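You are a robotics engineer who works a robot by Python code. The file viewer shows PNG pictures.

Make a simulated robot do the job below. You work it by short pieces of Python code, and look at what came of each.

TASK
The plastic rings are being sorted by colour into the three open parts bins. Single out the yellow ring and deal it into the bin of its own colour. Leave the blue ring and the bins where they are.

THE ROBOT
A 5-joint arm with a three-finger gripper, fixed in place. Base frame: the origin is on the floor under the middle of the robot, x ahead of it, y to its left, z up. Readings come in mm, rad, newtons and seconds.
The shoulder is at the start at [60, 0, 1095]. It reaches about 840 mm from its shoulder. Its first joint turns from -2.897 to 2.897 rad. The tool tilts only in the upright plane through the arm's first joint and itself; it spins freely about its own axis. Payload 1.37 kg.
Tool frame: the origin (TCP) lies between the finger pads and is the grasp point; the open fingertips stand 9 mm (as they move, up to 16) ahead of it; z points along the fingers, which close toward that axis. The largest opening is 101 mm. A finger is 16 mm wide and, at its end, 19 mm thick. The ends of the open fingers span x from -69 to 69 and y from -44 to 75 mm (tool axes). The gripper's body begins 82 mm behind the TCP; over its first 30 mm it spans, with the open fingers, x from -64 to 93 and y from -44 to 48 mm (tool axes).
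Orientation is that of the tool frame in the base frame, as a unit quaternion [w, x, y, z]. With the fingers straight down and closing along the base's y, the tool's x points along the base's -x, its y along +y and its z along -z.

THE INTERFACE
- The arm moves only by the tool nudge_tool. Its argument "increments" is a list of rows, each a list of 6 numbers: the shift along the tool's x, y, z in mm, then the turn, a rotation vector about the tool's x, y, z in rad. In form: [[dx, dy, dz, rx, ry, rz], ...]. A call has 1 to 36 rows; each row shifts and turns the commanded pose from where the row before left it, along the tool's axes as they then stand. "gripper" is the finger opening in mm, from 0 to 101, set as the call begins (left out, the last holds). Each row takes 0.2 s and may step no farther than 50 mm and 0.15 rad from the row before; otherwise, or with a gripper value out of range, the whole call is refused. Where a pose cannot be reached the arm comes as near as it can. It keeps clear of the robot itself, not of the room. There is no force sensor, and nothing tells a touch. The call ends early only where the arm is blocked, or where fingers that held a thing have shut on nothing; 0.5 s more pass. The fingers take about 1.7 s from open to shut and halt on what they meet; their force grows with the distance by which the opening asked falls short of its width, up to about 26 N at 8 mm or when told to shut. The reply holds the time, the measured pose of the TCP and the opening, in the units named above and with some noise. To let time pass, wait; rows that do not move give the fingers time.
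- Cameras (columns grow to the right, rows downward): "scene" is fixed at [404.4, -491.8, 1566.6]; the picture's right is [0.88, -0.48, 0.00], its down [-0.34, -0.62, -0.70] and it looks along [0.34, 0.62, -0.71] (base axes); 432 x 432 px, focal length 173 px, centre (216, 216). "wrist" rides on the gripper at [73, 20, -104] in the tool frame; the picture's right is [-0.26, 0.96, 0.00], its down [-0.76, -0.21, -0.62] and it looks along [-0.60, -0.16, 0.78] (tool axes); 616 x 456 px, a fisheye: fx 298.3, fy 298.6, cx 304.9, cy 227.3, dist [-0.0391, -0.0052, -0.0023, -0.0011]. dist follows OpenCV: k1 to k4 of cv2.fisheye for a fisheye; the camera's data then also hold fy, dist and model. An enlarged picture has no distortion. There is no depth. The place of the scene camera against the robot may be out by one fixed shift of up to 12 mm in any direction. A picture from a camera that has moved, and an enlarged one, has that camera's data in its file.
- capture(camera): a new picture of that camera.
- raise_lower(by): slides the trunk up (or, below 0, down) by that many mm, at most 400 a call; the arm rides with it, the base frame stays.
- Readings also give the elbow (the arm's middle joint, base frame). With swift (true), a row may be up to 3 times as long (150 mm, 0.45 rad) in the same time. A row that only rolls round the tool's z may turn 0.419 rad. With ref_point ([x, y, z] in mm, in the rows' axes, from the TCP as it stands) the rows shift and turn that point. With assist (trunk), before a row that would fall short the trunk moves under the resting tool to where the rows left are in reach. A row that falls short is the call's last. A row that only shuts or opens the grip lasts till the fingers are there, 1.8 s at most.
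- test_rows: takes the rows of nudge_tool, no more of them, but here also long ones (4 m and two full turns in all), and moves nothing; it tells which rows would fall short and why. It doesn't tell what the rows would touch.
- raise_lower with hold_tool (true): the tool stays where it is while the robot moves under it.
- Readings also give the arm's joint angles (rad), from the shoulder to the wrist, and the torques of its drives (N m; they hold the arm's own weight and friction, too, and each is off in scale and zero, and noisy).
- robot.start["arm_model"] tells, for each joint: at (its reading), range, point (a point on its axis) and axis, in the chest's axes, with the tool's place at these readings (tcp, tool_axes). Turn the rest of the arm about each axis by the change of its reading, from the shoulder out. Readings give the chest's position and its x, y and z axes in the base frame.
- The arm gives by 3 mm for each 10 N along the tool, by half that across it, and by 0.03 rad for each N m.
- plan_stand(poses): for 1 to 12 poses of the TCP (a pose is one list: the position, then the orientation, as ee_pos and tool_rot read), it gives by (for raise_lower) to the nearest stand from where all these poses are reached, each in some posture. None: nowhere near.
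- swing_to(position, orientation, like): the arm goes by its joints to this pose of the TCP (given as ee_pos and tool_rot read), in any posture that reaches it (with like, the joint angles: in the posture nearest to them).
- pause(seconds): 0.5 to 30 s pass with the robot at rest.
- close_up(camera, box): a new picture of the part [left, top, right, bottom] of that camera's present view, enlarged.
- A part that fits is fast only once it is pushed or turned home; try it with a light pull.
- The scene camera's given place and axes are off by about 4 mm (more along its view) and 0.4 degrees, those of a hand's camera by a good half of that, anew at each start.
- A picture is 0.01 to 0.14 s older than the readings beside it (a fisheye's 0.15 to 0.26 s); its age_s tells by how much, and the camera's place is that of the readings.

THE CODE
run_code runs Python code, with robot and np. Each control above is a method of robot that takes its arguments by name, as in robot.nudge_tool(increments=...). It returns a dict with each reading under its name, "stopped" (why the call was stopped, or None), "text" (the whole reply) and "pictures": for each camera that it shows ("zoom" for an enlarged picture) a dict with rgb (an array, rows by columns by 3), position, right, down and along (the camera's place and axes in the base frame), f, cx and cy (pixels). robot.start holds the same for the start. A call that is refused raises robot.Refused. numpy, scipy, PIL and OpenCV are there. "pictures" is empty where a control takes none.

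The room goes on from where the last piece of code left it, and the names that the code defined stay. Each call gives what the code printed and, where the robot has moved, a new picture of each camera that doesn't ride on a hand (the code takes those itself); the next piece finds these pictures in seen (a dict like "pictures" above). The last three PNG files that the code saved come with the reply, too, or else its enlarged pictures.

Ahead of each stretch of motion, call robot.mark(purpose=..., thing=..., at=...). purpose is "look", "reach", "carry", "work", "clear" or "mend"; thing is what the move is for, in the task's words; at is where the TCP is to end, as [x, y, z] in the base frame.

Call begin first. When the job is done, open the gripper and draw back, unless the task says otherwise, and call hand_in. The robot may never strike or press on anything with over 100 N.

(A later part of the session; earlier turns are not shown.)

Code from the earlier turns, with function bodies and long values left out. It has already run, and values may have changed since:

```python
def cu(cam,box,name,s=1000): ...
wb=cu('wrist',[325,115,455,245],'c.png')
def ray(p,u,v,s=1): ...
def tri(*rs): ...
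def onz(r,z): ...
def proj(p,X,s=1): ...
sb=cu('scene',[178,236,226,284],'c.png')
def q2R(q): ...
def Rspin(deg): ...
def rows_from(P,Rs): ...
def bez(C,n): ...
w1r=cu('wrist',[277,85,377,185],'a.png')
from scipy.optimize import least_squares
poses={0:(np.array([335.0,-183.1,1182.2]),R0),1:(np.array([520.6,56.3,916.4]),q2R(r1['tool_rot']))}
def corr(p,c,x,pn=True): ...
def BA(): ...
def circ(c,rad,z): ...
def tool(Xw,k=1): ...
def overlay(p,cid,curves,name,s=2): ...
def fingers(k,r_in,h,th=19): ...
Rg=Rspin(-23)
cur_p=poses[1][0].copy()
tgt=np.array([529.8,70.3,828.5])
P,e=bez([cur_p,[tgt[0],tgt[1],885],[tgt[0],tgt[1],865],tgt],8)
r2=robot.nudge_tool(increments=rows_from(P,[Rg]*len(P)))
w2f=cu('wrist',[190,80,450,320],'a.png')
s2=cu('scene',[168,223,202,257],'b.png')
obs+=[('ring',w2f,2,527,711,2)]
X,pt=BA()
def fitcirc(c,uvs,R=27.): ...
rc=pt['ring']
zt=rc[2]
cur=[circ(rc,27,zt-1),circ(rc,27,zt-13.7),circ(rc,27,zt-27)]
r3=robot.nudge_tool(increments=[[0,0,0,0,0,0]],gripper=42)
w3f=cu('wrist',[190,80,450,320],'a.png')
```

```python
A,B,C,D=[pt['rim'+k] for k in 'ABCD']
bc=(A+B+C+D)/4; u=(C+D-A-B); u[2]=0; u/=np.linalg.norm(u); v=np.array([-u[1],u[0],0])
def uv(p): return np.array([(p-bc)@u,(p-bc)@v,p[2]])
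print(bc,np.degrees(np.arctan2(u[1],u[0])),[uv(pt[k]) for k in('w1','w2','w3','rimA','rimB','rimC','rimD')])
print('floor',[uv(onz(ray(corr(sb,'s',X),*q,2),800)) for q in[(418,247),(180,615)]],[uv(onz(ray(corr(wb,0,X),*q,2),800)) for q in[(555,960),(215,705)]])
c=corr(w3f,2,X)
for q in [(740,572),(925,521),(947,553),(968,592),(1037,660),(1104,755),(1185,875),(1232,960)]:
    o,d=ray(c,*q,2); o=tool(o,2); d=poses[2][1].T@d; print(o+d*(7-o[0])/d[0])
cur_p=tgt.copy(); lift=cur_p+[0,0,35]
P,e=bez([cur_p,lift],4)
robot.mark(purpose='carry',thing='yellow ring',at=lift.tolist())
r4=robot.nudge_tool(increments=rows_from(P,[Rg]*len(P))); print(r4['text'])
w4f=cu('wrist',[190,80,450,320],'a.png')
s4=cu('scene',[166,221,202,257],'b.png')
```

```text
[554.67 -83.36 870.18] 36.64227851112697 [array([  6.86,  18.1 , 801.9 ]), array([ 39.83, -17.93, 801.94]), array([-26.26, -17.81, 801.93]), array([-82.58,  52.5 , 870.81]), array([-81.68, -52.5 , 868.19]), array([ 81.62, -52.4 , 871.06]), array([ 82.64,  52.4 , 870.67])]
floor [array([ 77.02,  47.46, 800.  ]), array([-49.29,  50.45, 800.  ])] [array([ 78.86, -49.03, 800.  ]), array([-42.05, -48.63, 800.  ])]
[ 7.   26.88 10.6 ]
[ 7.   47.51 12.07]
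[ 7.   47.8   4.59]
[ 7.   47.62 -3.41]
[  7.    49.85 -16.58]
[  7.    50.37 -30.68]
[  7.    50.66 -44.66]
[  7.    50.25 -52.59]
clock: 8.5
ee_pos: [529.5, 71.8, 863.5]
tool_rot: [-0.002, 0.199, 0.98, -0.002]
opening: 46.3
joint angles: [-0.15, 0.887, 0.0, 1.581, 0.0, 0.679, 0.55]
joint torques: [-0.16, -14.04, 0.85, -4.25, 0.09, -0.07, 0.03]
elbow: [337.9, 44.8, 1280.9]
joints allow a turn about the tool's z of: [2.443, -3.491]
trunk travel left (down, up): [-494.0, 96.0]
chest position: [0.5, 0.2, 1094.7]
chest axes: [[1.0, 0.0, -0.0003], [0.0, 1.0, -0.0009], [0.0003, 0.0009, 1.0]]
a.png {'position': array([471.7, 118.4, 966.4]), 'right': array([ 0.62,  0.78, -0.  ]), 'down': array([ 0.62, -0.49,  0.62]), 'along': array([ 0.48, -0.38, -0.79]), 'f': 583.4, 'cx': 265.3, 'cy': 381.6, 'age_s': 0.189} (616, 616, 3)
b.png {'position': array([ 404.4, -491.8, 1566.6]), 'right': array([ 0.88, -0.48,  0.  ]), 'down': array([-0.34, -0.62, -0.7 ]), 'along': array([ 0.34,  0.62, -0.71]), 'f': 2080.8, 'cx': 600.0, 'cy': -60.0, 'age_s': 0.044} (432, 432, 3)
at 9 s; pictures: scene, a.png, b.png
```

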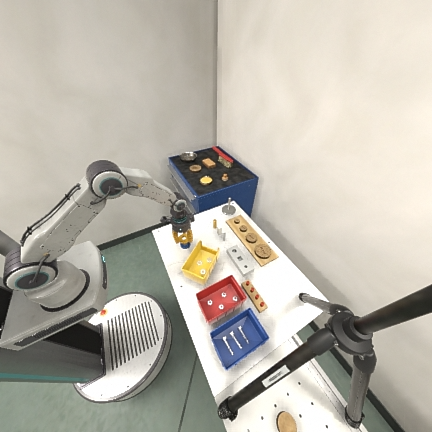

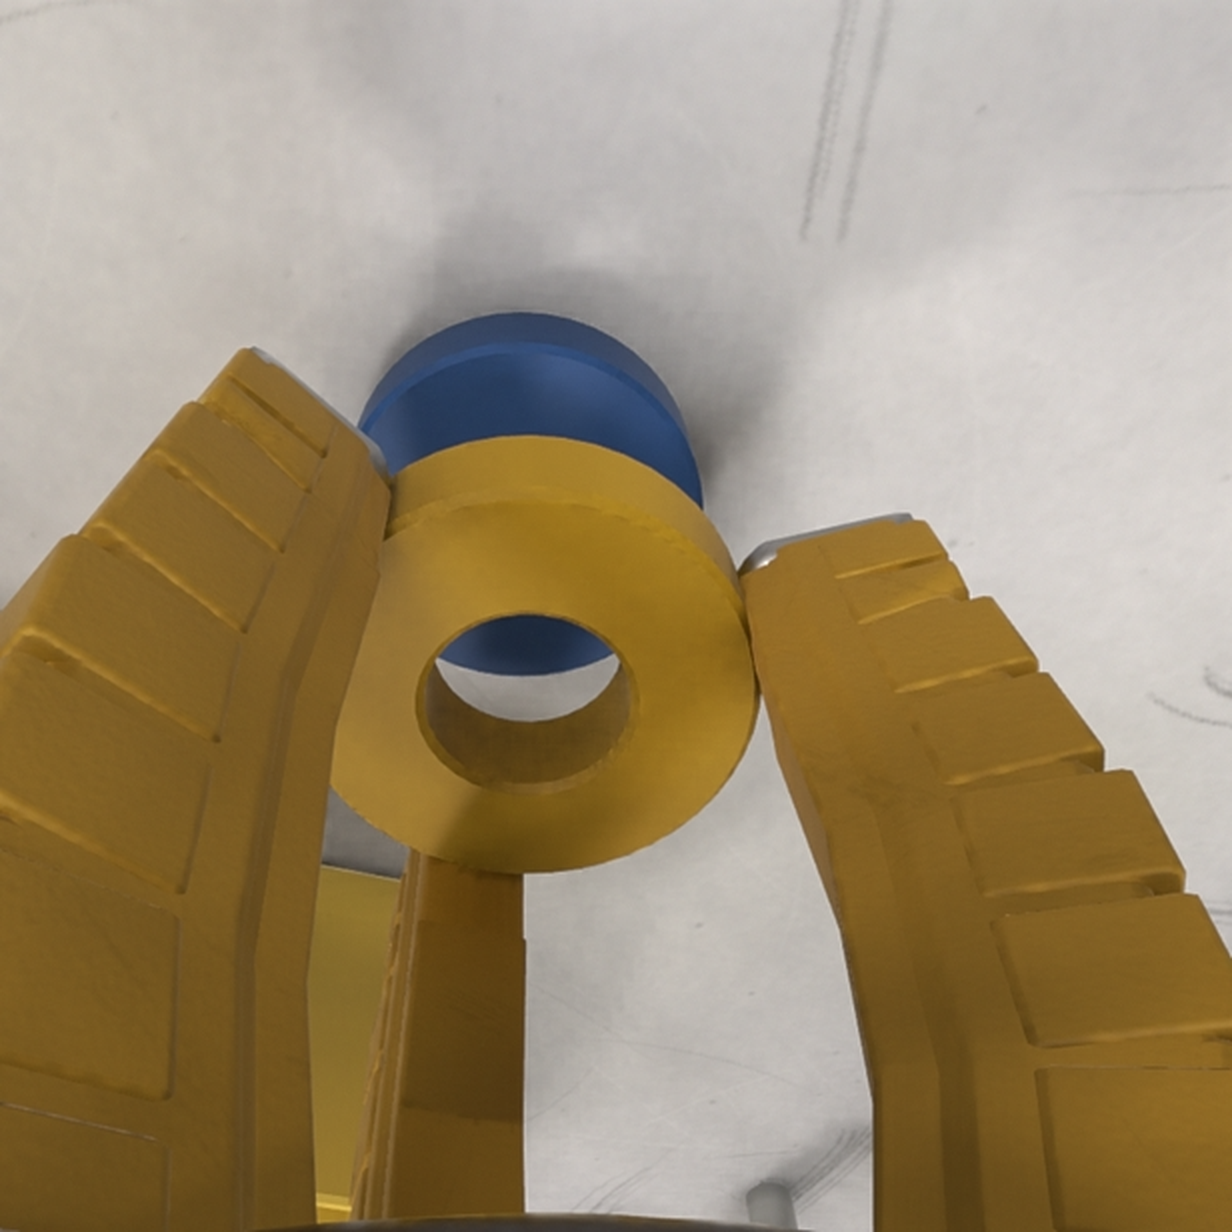

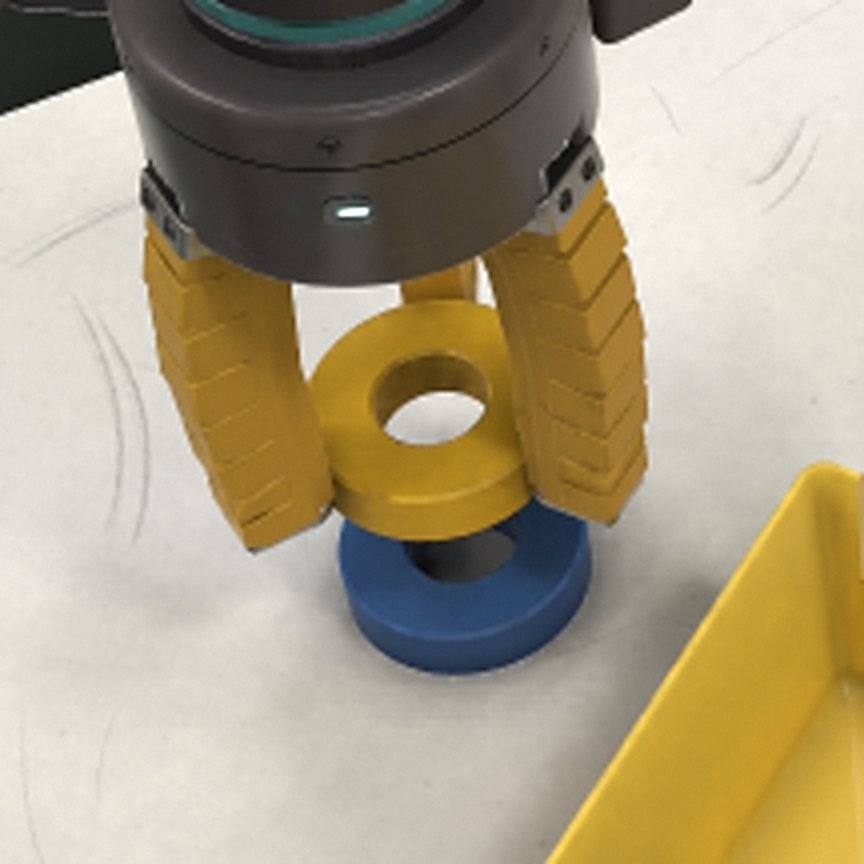

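```python
place=bc-6*u+9.5*v
above=np.array([place[0],place[1],900.])
P,e=bez([lift,[lift[0],lift[1],955],[above[0],above[1],950],above],11)
rows=rows_from(P,[Rg]*len(P))
print(above,robot.test_rows(increments=rows+[[0,0,80,0,0,0]])['text'])
robot.mark(purpose='carry',thing='yellow ring',at=above.tolist())
r5=robot.nudge_tool(increments=rows); print(r5['text'])
w5=cu('wrist',[130,20,530,360],'a.png')
s5=cu('scene',[172,224,232,284],'b.png')
```

```text
[544.19 -79.31 900.  ] every row is in reach
clock: 11.0
ee_pos: [543.6, -79.6, 899.0]
tool_rot: [-0.002, 0.199, 0.98, -0.001]
opening: 46.3
joint angles: [0.166, 0.852, 0.0, 1.485, 0.0, 0.808, 0.236]
joint torques: [0.03, -14.64, 0.83, -4.49, 0.08, -0.08, 0.02]
elbow: [333.1, -47.2, 1291.1]
joints allow a turn about the tool's z of: [2.618, -3.142]
trunk travel left (down, up): [-494.0, 96.0]
chest position: [0.6, -0.3, 1094.7]
chest axes: [[1.0, 0.0, -0.0004], [0.0, 1.0, -0.0005], [0.0004, 0.0005, 1.0]]
a.png {'position': array([ 485.1,  -34.3, 1002.6]), 'right': array([ 0.62,  0.78, -0.  ]), 'down': array([ 0.62, -0.49,  0.62]), 'along': array([ 0.48, -0.38, -0.79]), 'f': 266.4, 'cx': 239.3, 'cy': 394.1, 'age_s': 0.188} (616, 616, 3)
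b.png {'position': array([ 404.4, -491.8, 1566.6]), 'right': array([ 0.88, -0.48,  0.  ]), 'down': array([-0.34, -0.62, -0.7 ]), 'along': array([ 0.34,  0.62, -0.71]), 'f': 1248.5, 'cx': 316.8, 'cy': -57.6, 'age_s': 0.044} (432, 432, 3)
at 11 s; pictures: scene, a.png, b.png
```

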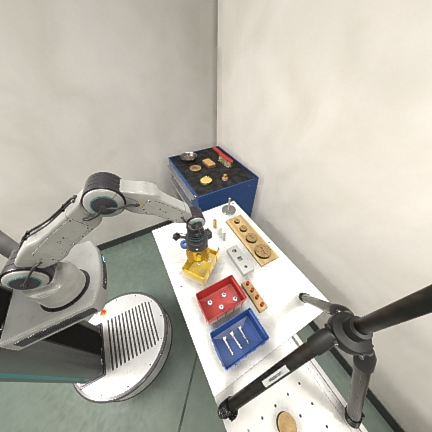

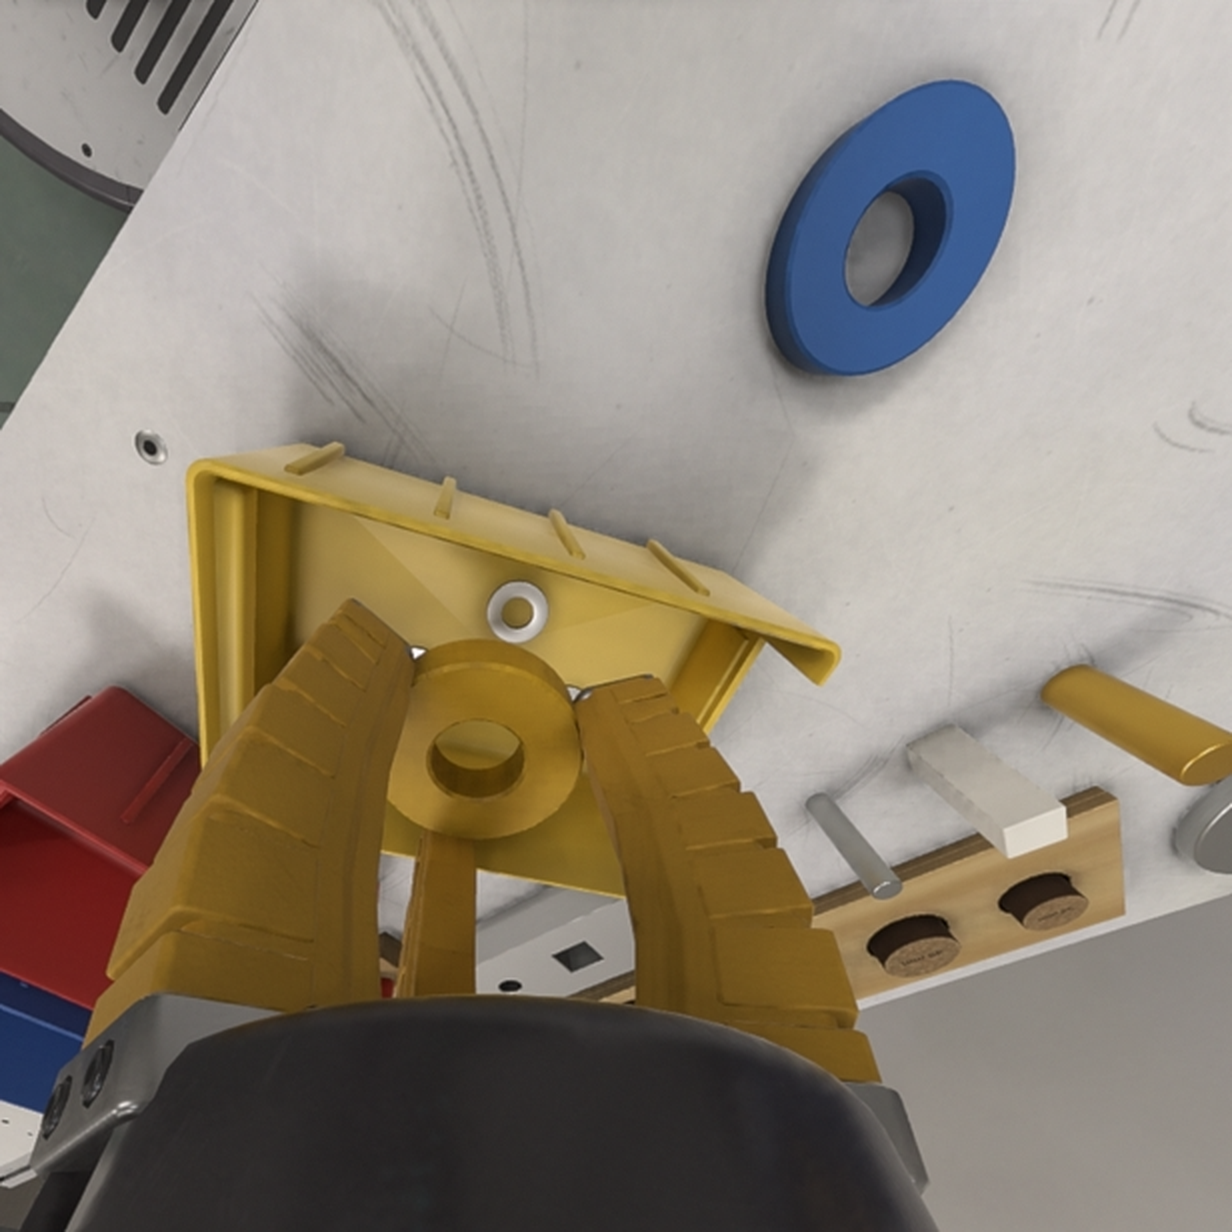

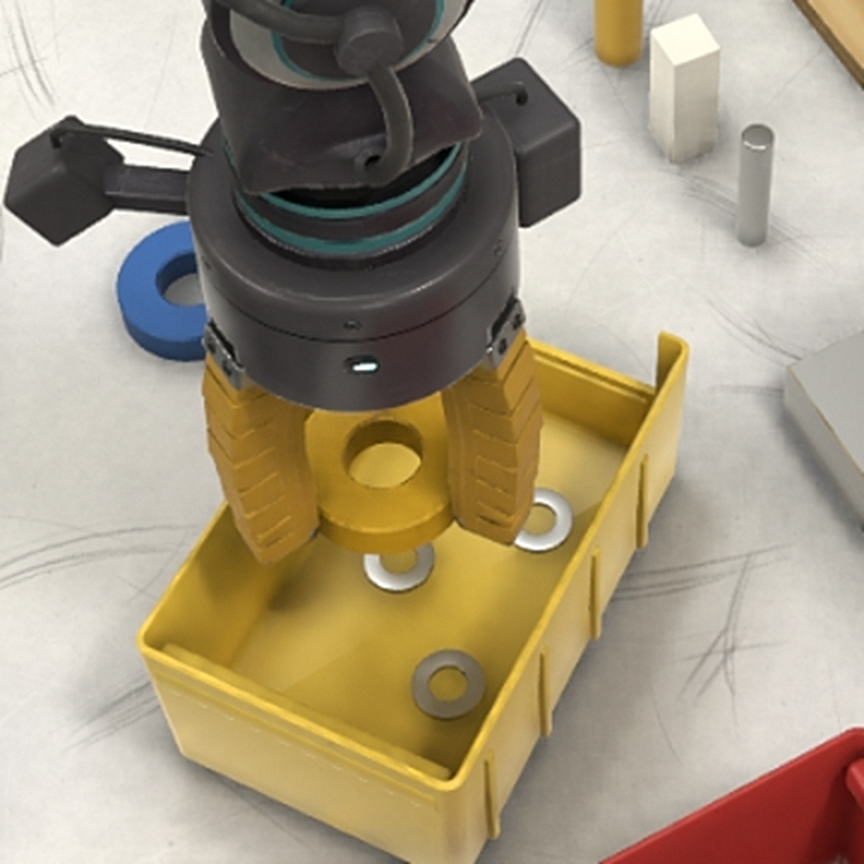

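```python
poses[3]=(np.array([543.6,-79.7,899.2]),q2R(r5['tool_rot']))
obs+=[('sc1',w5,3,150,447,2),('w1',w5,3,518,612,2),('rimA',w5,3,197,469,2),('rimD',w5,3,835,650,2),('tipD',w5,3,820,684,2)]
X,pt=BA()
c=corr(w5,3,X)
print('near rim',[uv(onz(ray(c,*q,2),870.7)) for q in[(300,498),(700,614)]],'far rim',[uv(onz(ray(c,*q,2),870.7)) for q in[(480,868),(620,896)]])
print('tcp',uv(poses[3][0]))
for F in fingers(3,27,0,24): print(np.array([uv(p)[:2] for p in F[2:4]]))
```

```text
cost 51.11871076024216 60
scene [ 6.36 12.69 -7.09] [-1.57 -0.48 -1.76] wrist [ 3.76  1.82 -0.75] [-5.37  2.66 -0.13] [ 45.31 -88.1    4.41]
cor [949.81 250.54 795.42] [1.15 1.17 2.17]
cor2 [398.52 252.53 795.46] [0.89 1.44 2.2 ]
rimA [456.97 -90.   870.  ] [0.55 0.72 2.05]
rimB [ 520.2  -173.93  867.44] [1.07 0.86 2.87]
rimC [651.36 -76.43 870.24] [1.54 1.11 2.97]
rimD [589.54   8.03 869.28] [0.82 0.76 2.17]
ring [529.35  71.24 823.39] [0.49 0.63 2.07]
rod [870.21 185.68 896.76] [0.87 0.95 2.07]
sc1 [ 430.29 -128.63  796.29] [0.62 0.69 2.05]
sc2 [929.58 230.49 796.42] [0.96 1.04 2.07]
sc3 [430.96 232.05 796.29] [0.87 1.27 2.09]
tipD [595.97   1.56 869.74] [0.84 0.77 2.17]
w1 [549.14 -64.27 801.03] [0.63 0.65 2.29]
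w2 [597.17 -73.57 801.06] [0.77 0.69 2.4 ]
w3 [ 543.99 -112.92  801.08] [0.71 0.66 2.4 ]
led [   0.18  -42.61 -105.93] [ 2.68 10.02 10.95]
ga [   1.98  -40.76 -122.21] [2.4  8.77 9.17]
gb [ -36.71  -14.77 -117.49] [ 2.13 14.96 14.55]
near rim [array([-59.53,  53.3 , 870.7 ]), array([ 39.88,  52.96, 870.7 ])] far rim [array([ 10.19, -50.6 , 870.7 ]), array([ 65.17, -51.56, 870.7 ])]
tcp [ -6.7    9.54 899.2 ]
[[41.33 28.45]
 [33.24 42.25]]
[[-14.35 -41.51]
 [  1.65 -41.4 ]]
[[-47.1   41.69]
 [-55.    27.78]]
at 11 s; pictures: none, as the robot has not moved
```

```python
down=above+[0.4,0.3,-79.5]
P,e=bez([above,down],8)
robot.mark(purpose='carry',thing='yellow ring',at=down.tolist())
r6=robot.nudge_tool(increments=rows_from(P,[Rg]*len(P))); print(r6['text'])
w6=cu('wrist',[190,80,450,320],'a.png')
s6=cu('scene',[178,236,226,284],'b.png')
```

```text
clock: 12.8
ee_pos: [543.5, -79.9, 820.4]
tool_rot: [0.0, 0.2, 0.98, 0.0]
opening: 46.7
joint angles: [0.164, 1.011, 0.0, 1.487, 0.0, 0.644, 0.236]
joint torques: [0.19, -12.76, 0.84, -3.79, 0.1, -0.36, 0.05]
elbow: [360.0, -50.5, 1243.4]
joints allow a turn about the tool's z of: [2.618, -3.142]
trunk travel left (down, up): [-494.0, 96.0]
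chest position: [0.3, -0.2, 1094.9]
chest axes: [[1.0, 0.0, -0.0001], [0.0, 1.0, -0.0005], [0.0001, 0.0005, 1.0]]
a.png {'position': array([484.9, -33.6, 925.1]), 'right': array([ 0.62,  0.79, -0.  ]), 'down': array([ 0.62, -0.49,  0.62]), 'along': array([ 0.49, -0.38, -0.78]), 'f': 583.4, 'cx': 265.3, 'cy': 381.6, 'age_s': 0.188} (616, 616, 3)
b.png {'position': array([ 404.4, -491.8, 1566.6]), 'right': array([ 0.88, -0.48,  0.  ]), 'down': array([-0.34, -0.62, -0.7 ]), 'along': array([ 0.34,  0.62, -0.71]), 'f': 1560.6, 'cx': 342.0, 'cy': -180.0, 'age_s': 0.044} (432, 432, 3)
at 13 s; pictures: scene, a.png, b.png
```

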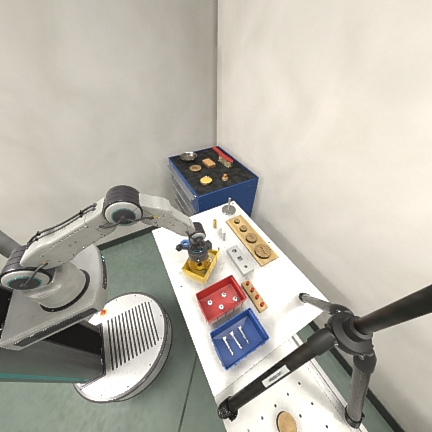

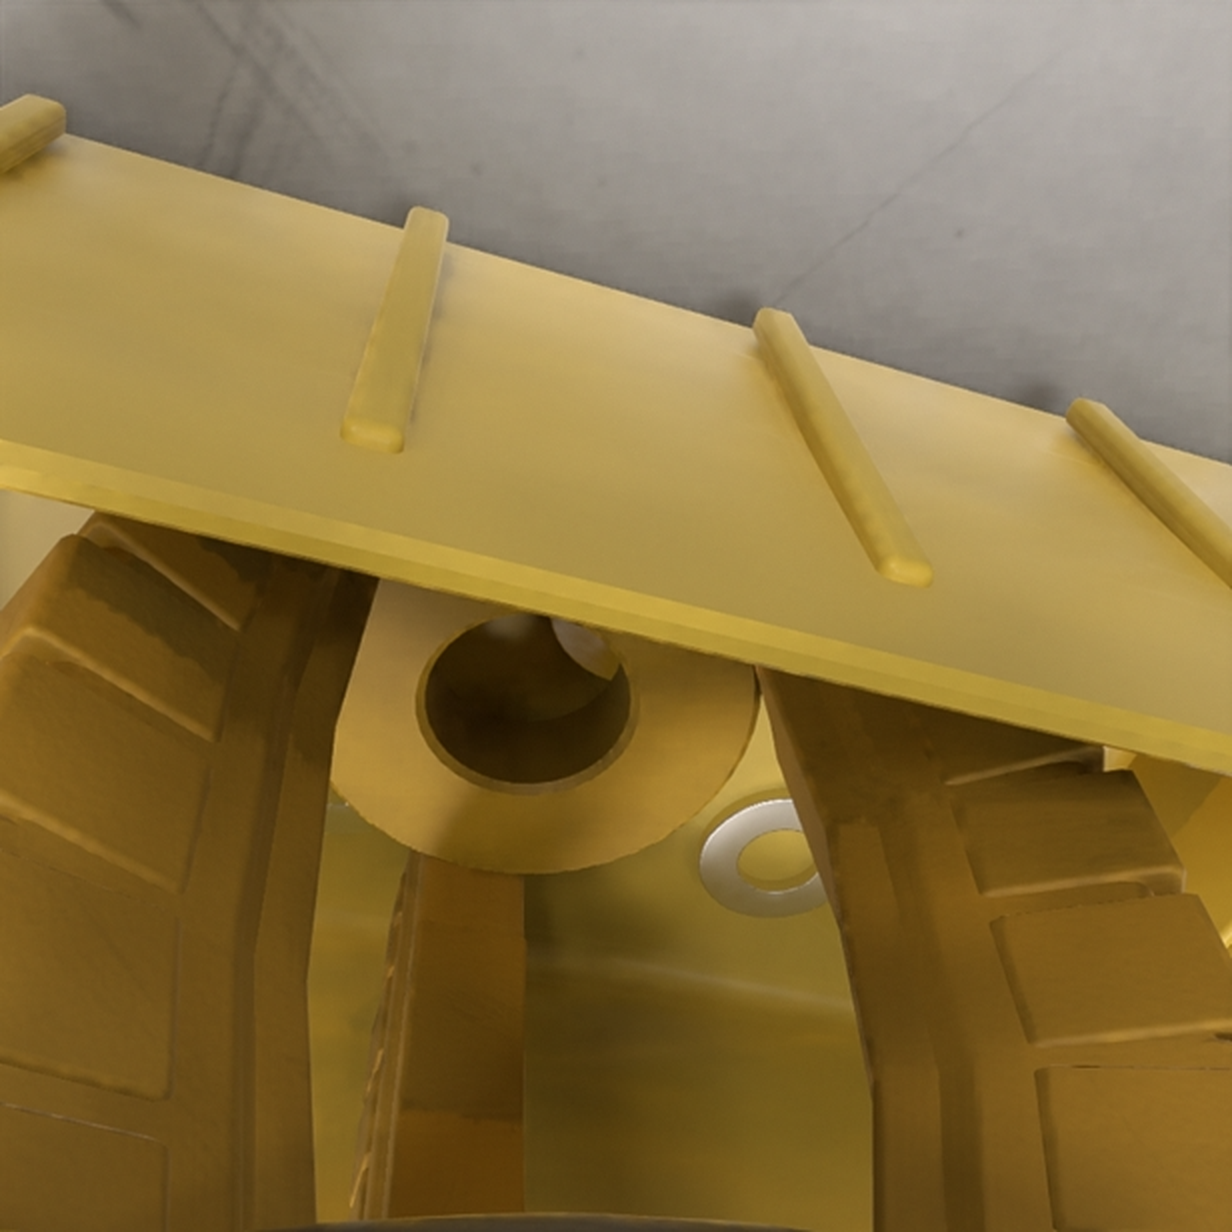

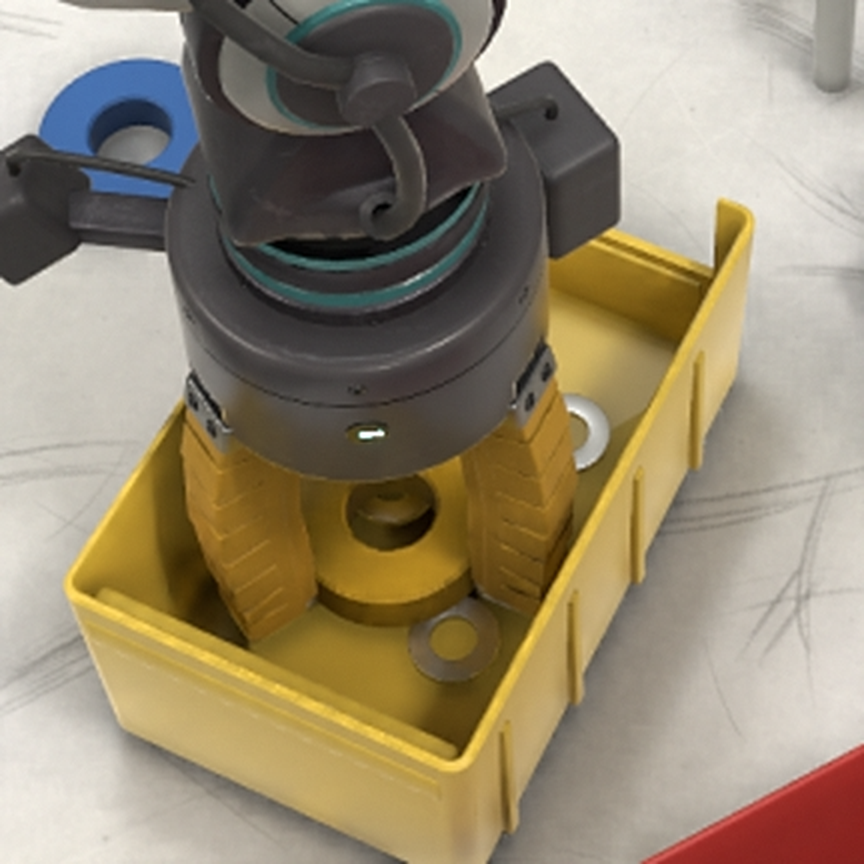

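```python
up=down+[0,0,170]
robot.mark(purpose='clear',thing='yellow ring',at=up.tolist())
r7=robot.nudge_tool(increments=[[0,0,0,0,0,0]],gripper=56); print(r7['opening'],r7['ee_pos'],r7['stopped'])
if r7['opening']>51.5:
    P,e=bez([down,up],9)
    r8=robot.nudge_tool(increments=rows_from(P,[Rg]*len(P))); print(r8['text'])
w8=cu('wrist',[210,0,470,240],'a.png')
s8=cu('scene',[178,236,226,284],'b.png')
s9=cu('scene',[150,190,330,370],'c.png')
```

```text
54.7 [544.3, -78.6, 819.2] None
clock: 16.0
ee_pos: [542.7, -78.3, 990.4]
tool_rot: [0.001, 0.2, 0.98, -0.001]
opening: 55.0
joint angles: [0.162, 0.705, 0.0, 1.403, 0.0, 1.033, 0.239]
joint torques: [-0.44, -13.07, 0.88, -5.44, 0.07, -0.05, 0.04]
elbow: [303.3, -38.1, 1328.8]
joints allow a turn about the tool's z of: [2.618, -3.142]
trunk travel left (down, up): [-494.0, 96.0]
chest position: [0.5, -0.3, 1094.7]
chest axes: [[1.0, 0.0, -0.0002], [0.0, 1.0, -0.0005], [0.0002, 0.0005, 1.0]]
a.png {'position': array([ 484.4,  -32.1, 1092.8]), 'right': array([0.62, 0.78, 0.  ]), 'down': array([ 0.61, -0.49,  0.62]), 'along': array([ 0.49, -0.38, -0.78]), 'f': 462.8, 'cx': 204.2, 'cy': 579.7, 'age_s': 0.205} (616, 616, 3)
b.png {'position': array([ 404.4, -491.8, 1566.6]), 'right': array([ 0.88, -0.48,  0.  ]), 'down': array([-0.34, -0.62, -0.7 ]), 'along': array([ 0.34,  0.62, -0.71]), 'f': 1560.6, 'cx': 342.0, 'cy': -180.0, 'age_s': 0.027} (432, 432, 3)
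c.png {'position': array([ 404.4, -491.8, 1566.6]), 'right': array([ 0.88, -0.48,  0.  ]), 'down': array([-0.34, -0.62, -0.7 ]), 'along': array([ 0.34,  0.62, -0.71]), 'f': 416.2, 'cx': 158.4, 'cy': 62.4, 'age_s': 0.027} (432, 432, 3)
at 16 s; pictures: scene, a.png, b.png, c.png
```

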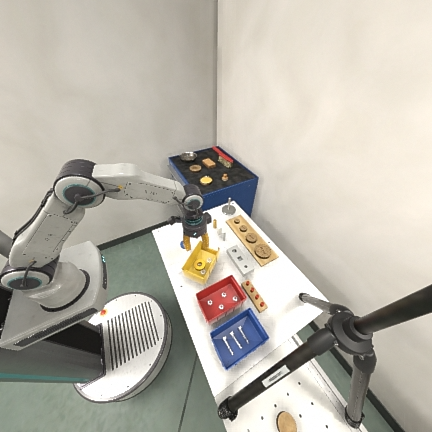

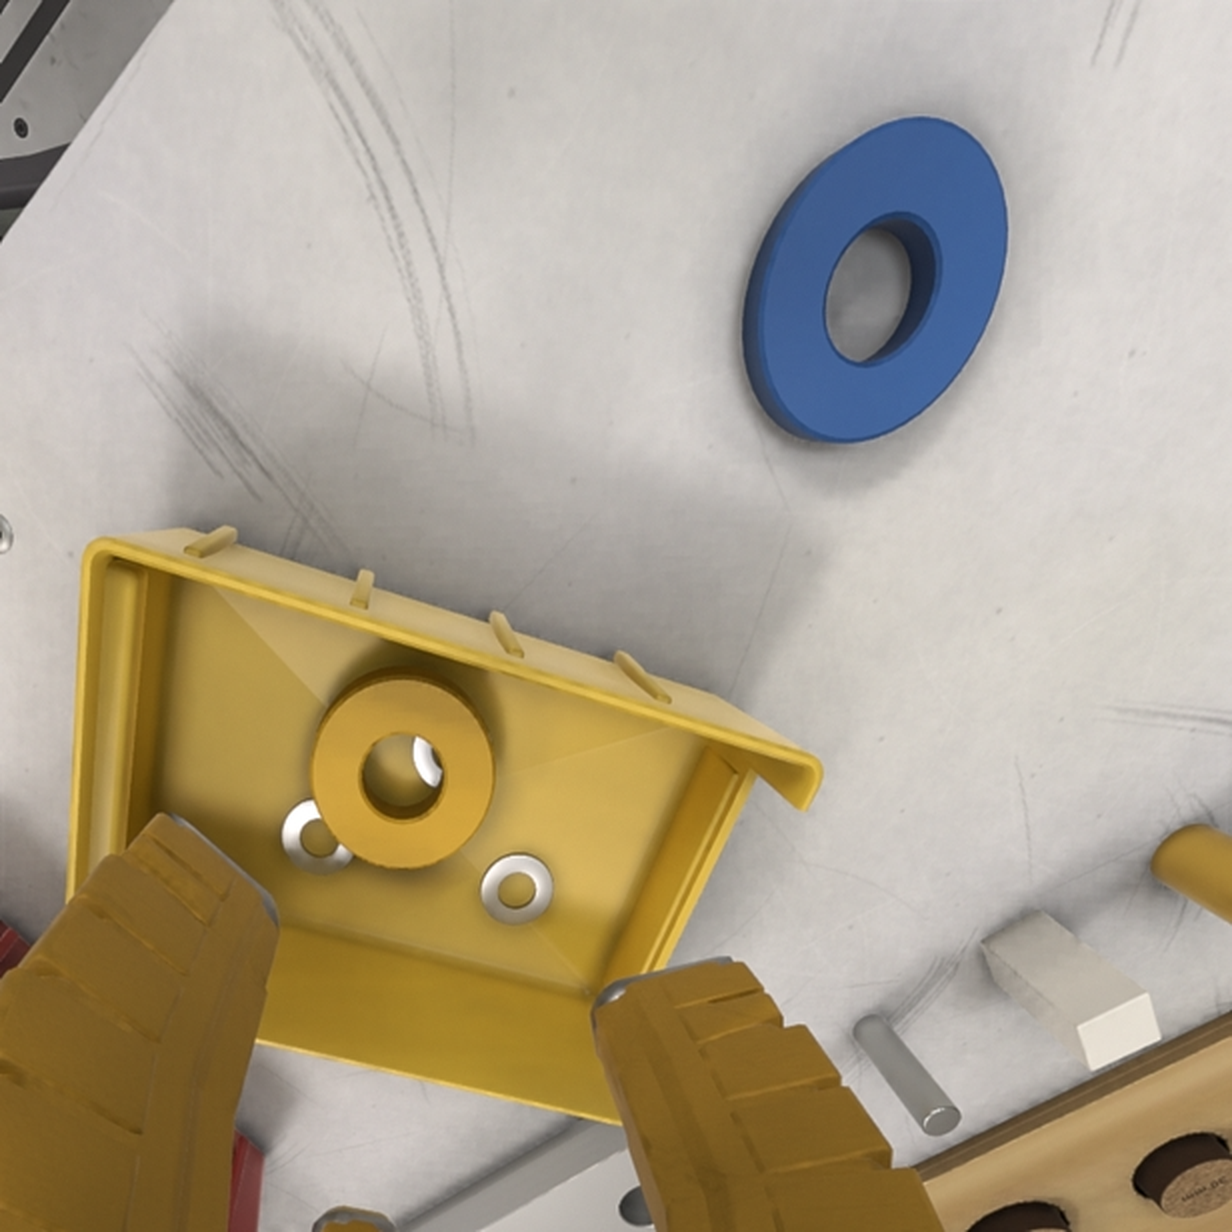

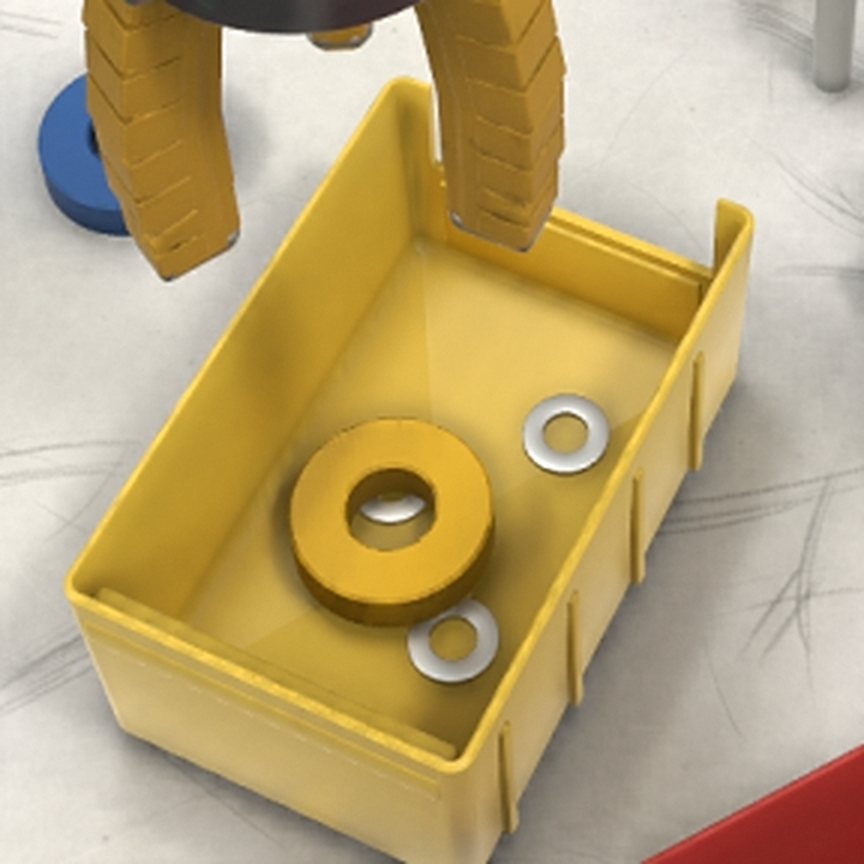

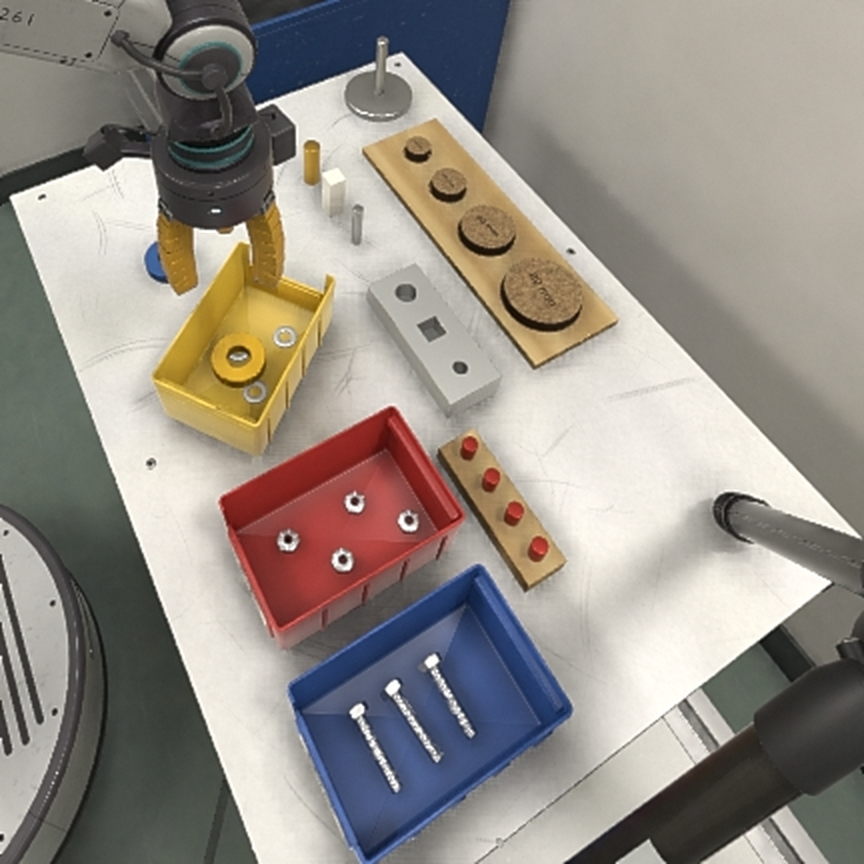

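Request:
hand_in()

```text
Handed in.
```

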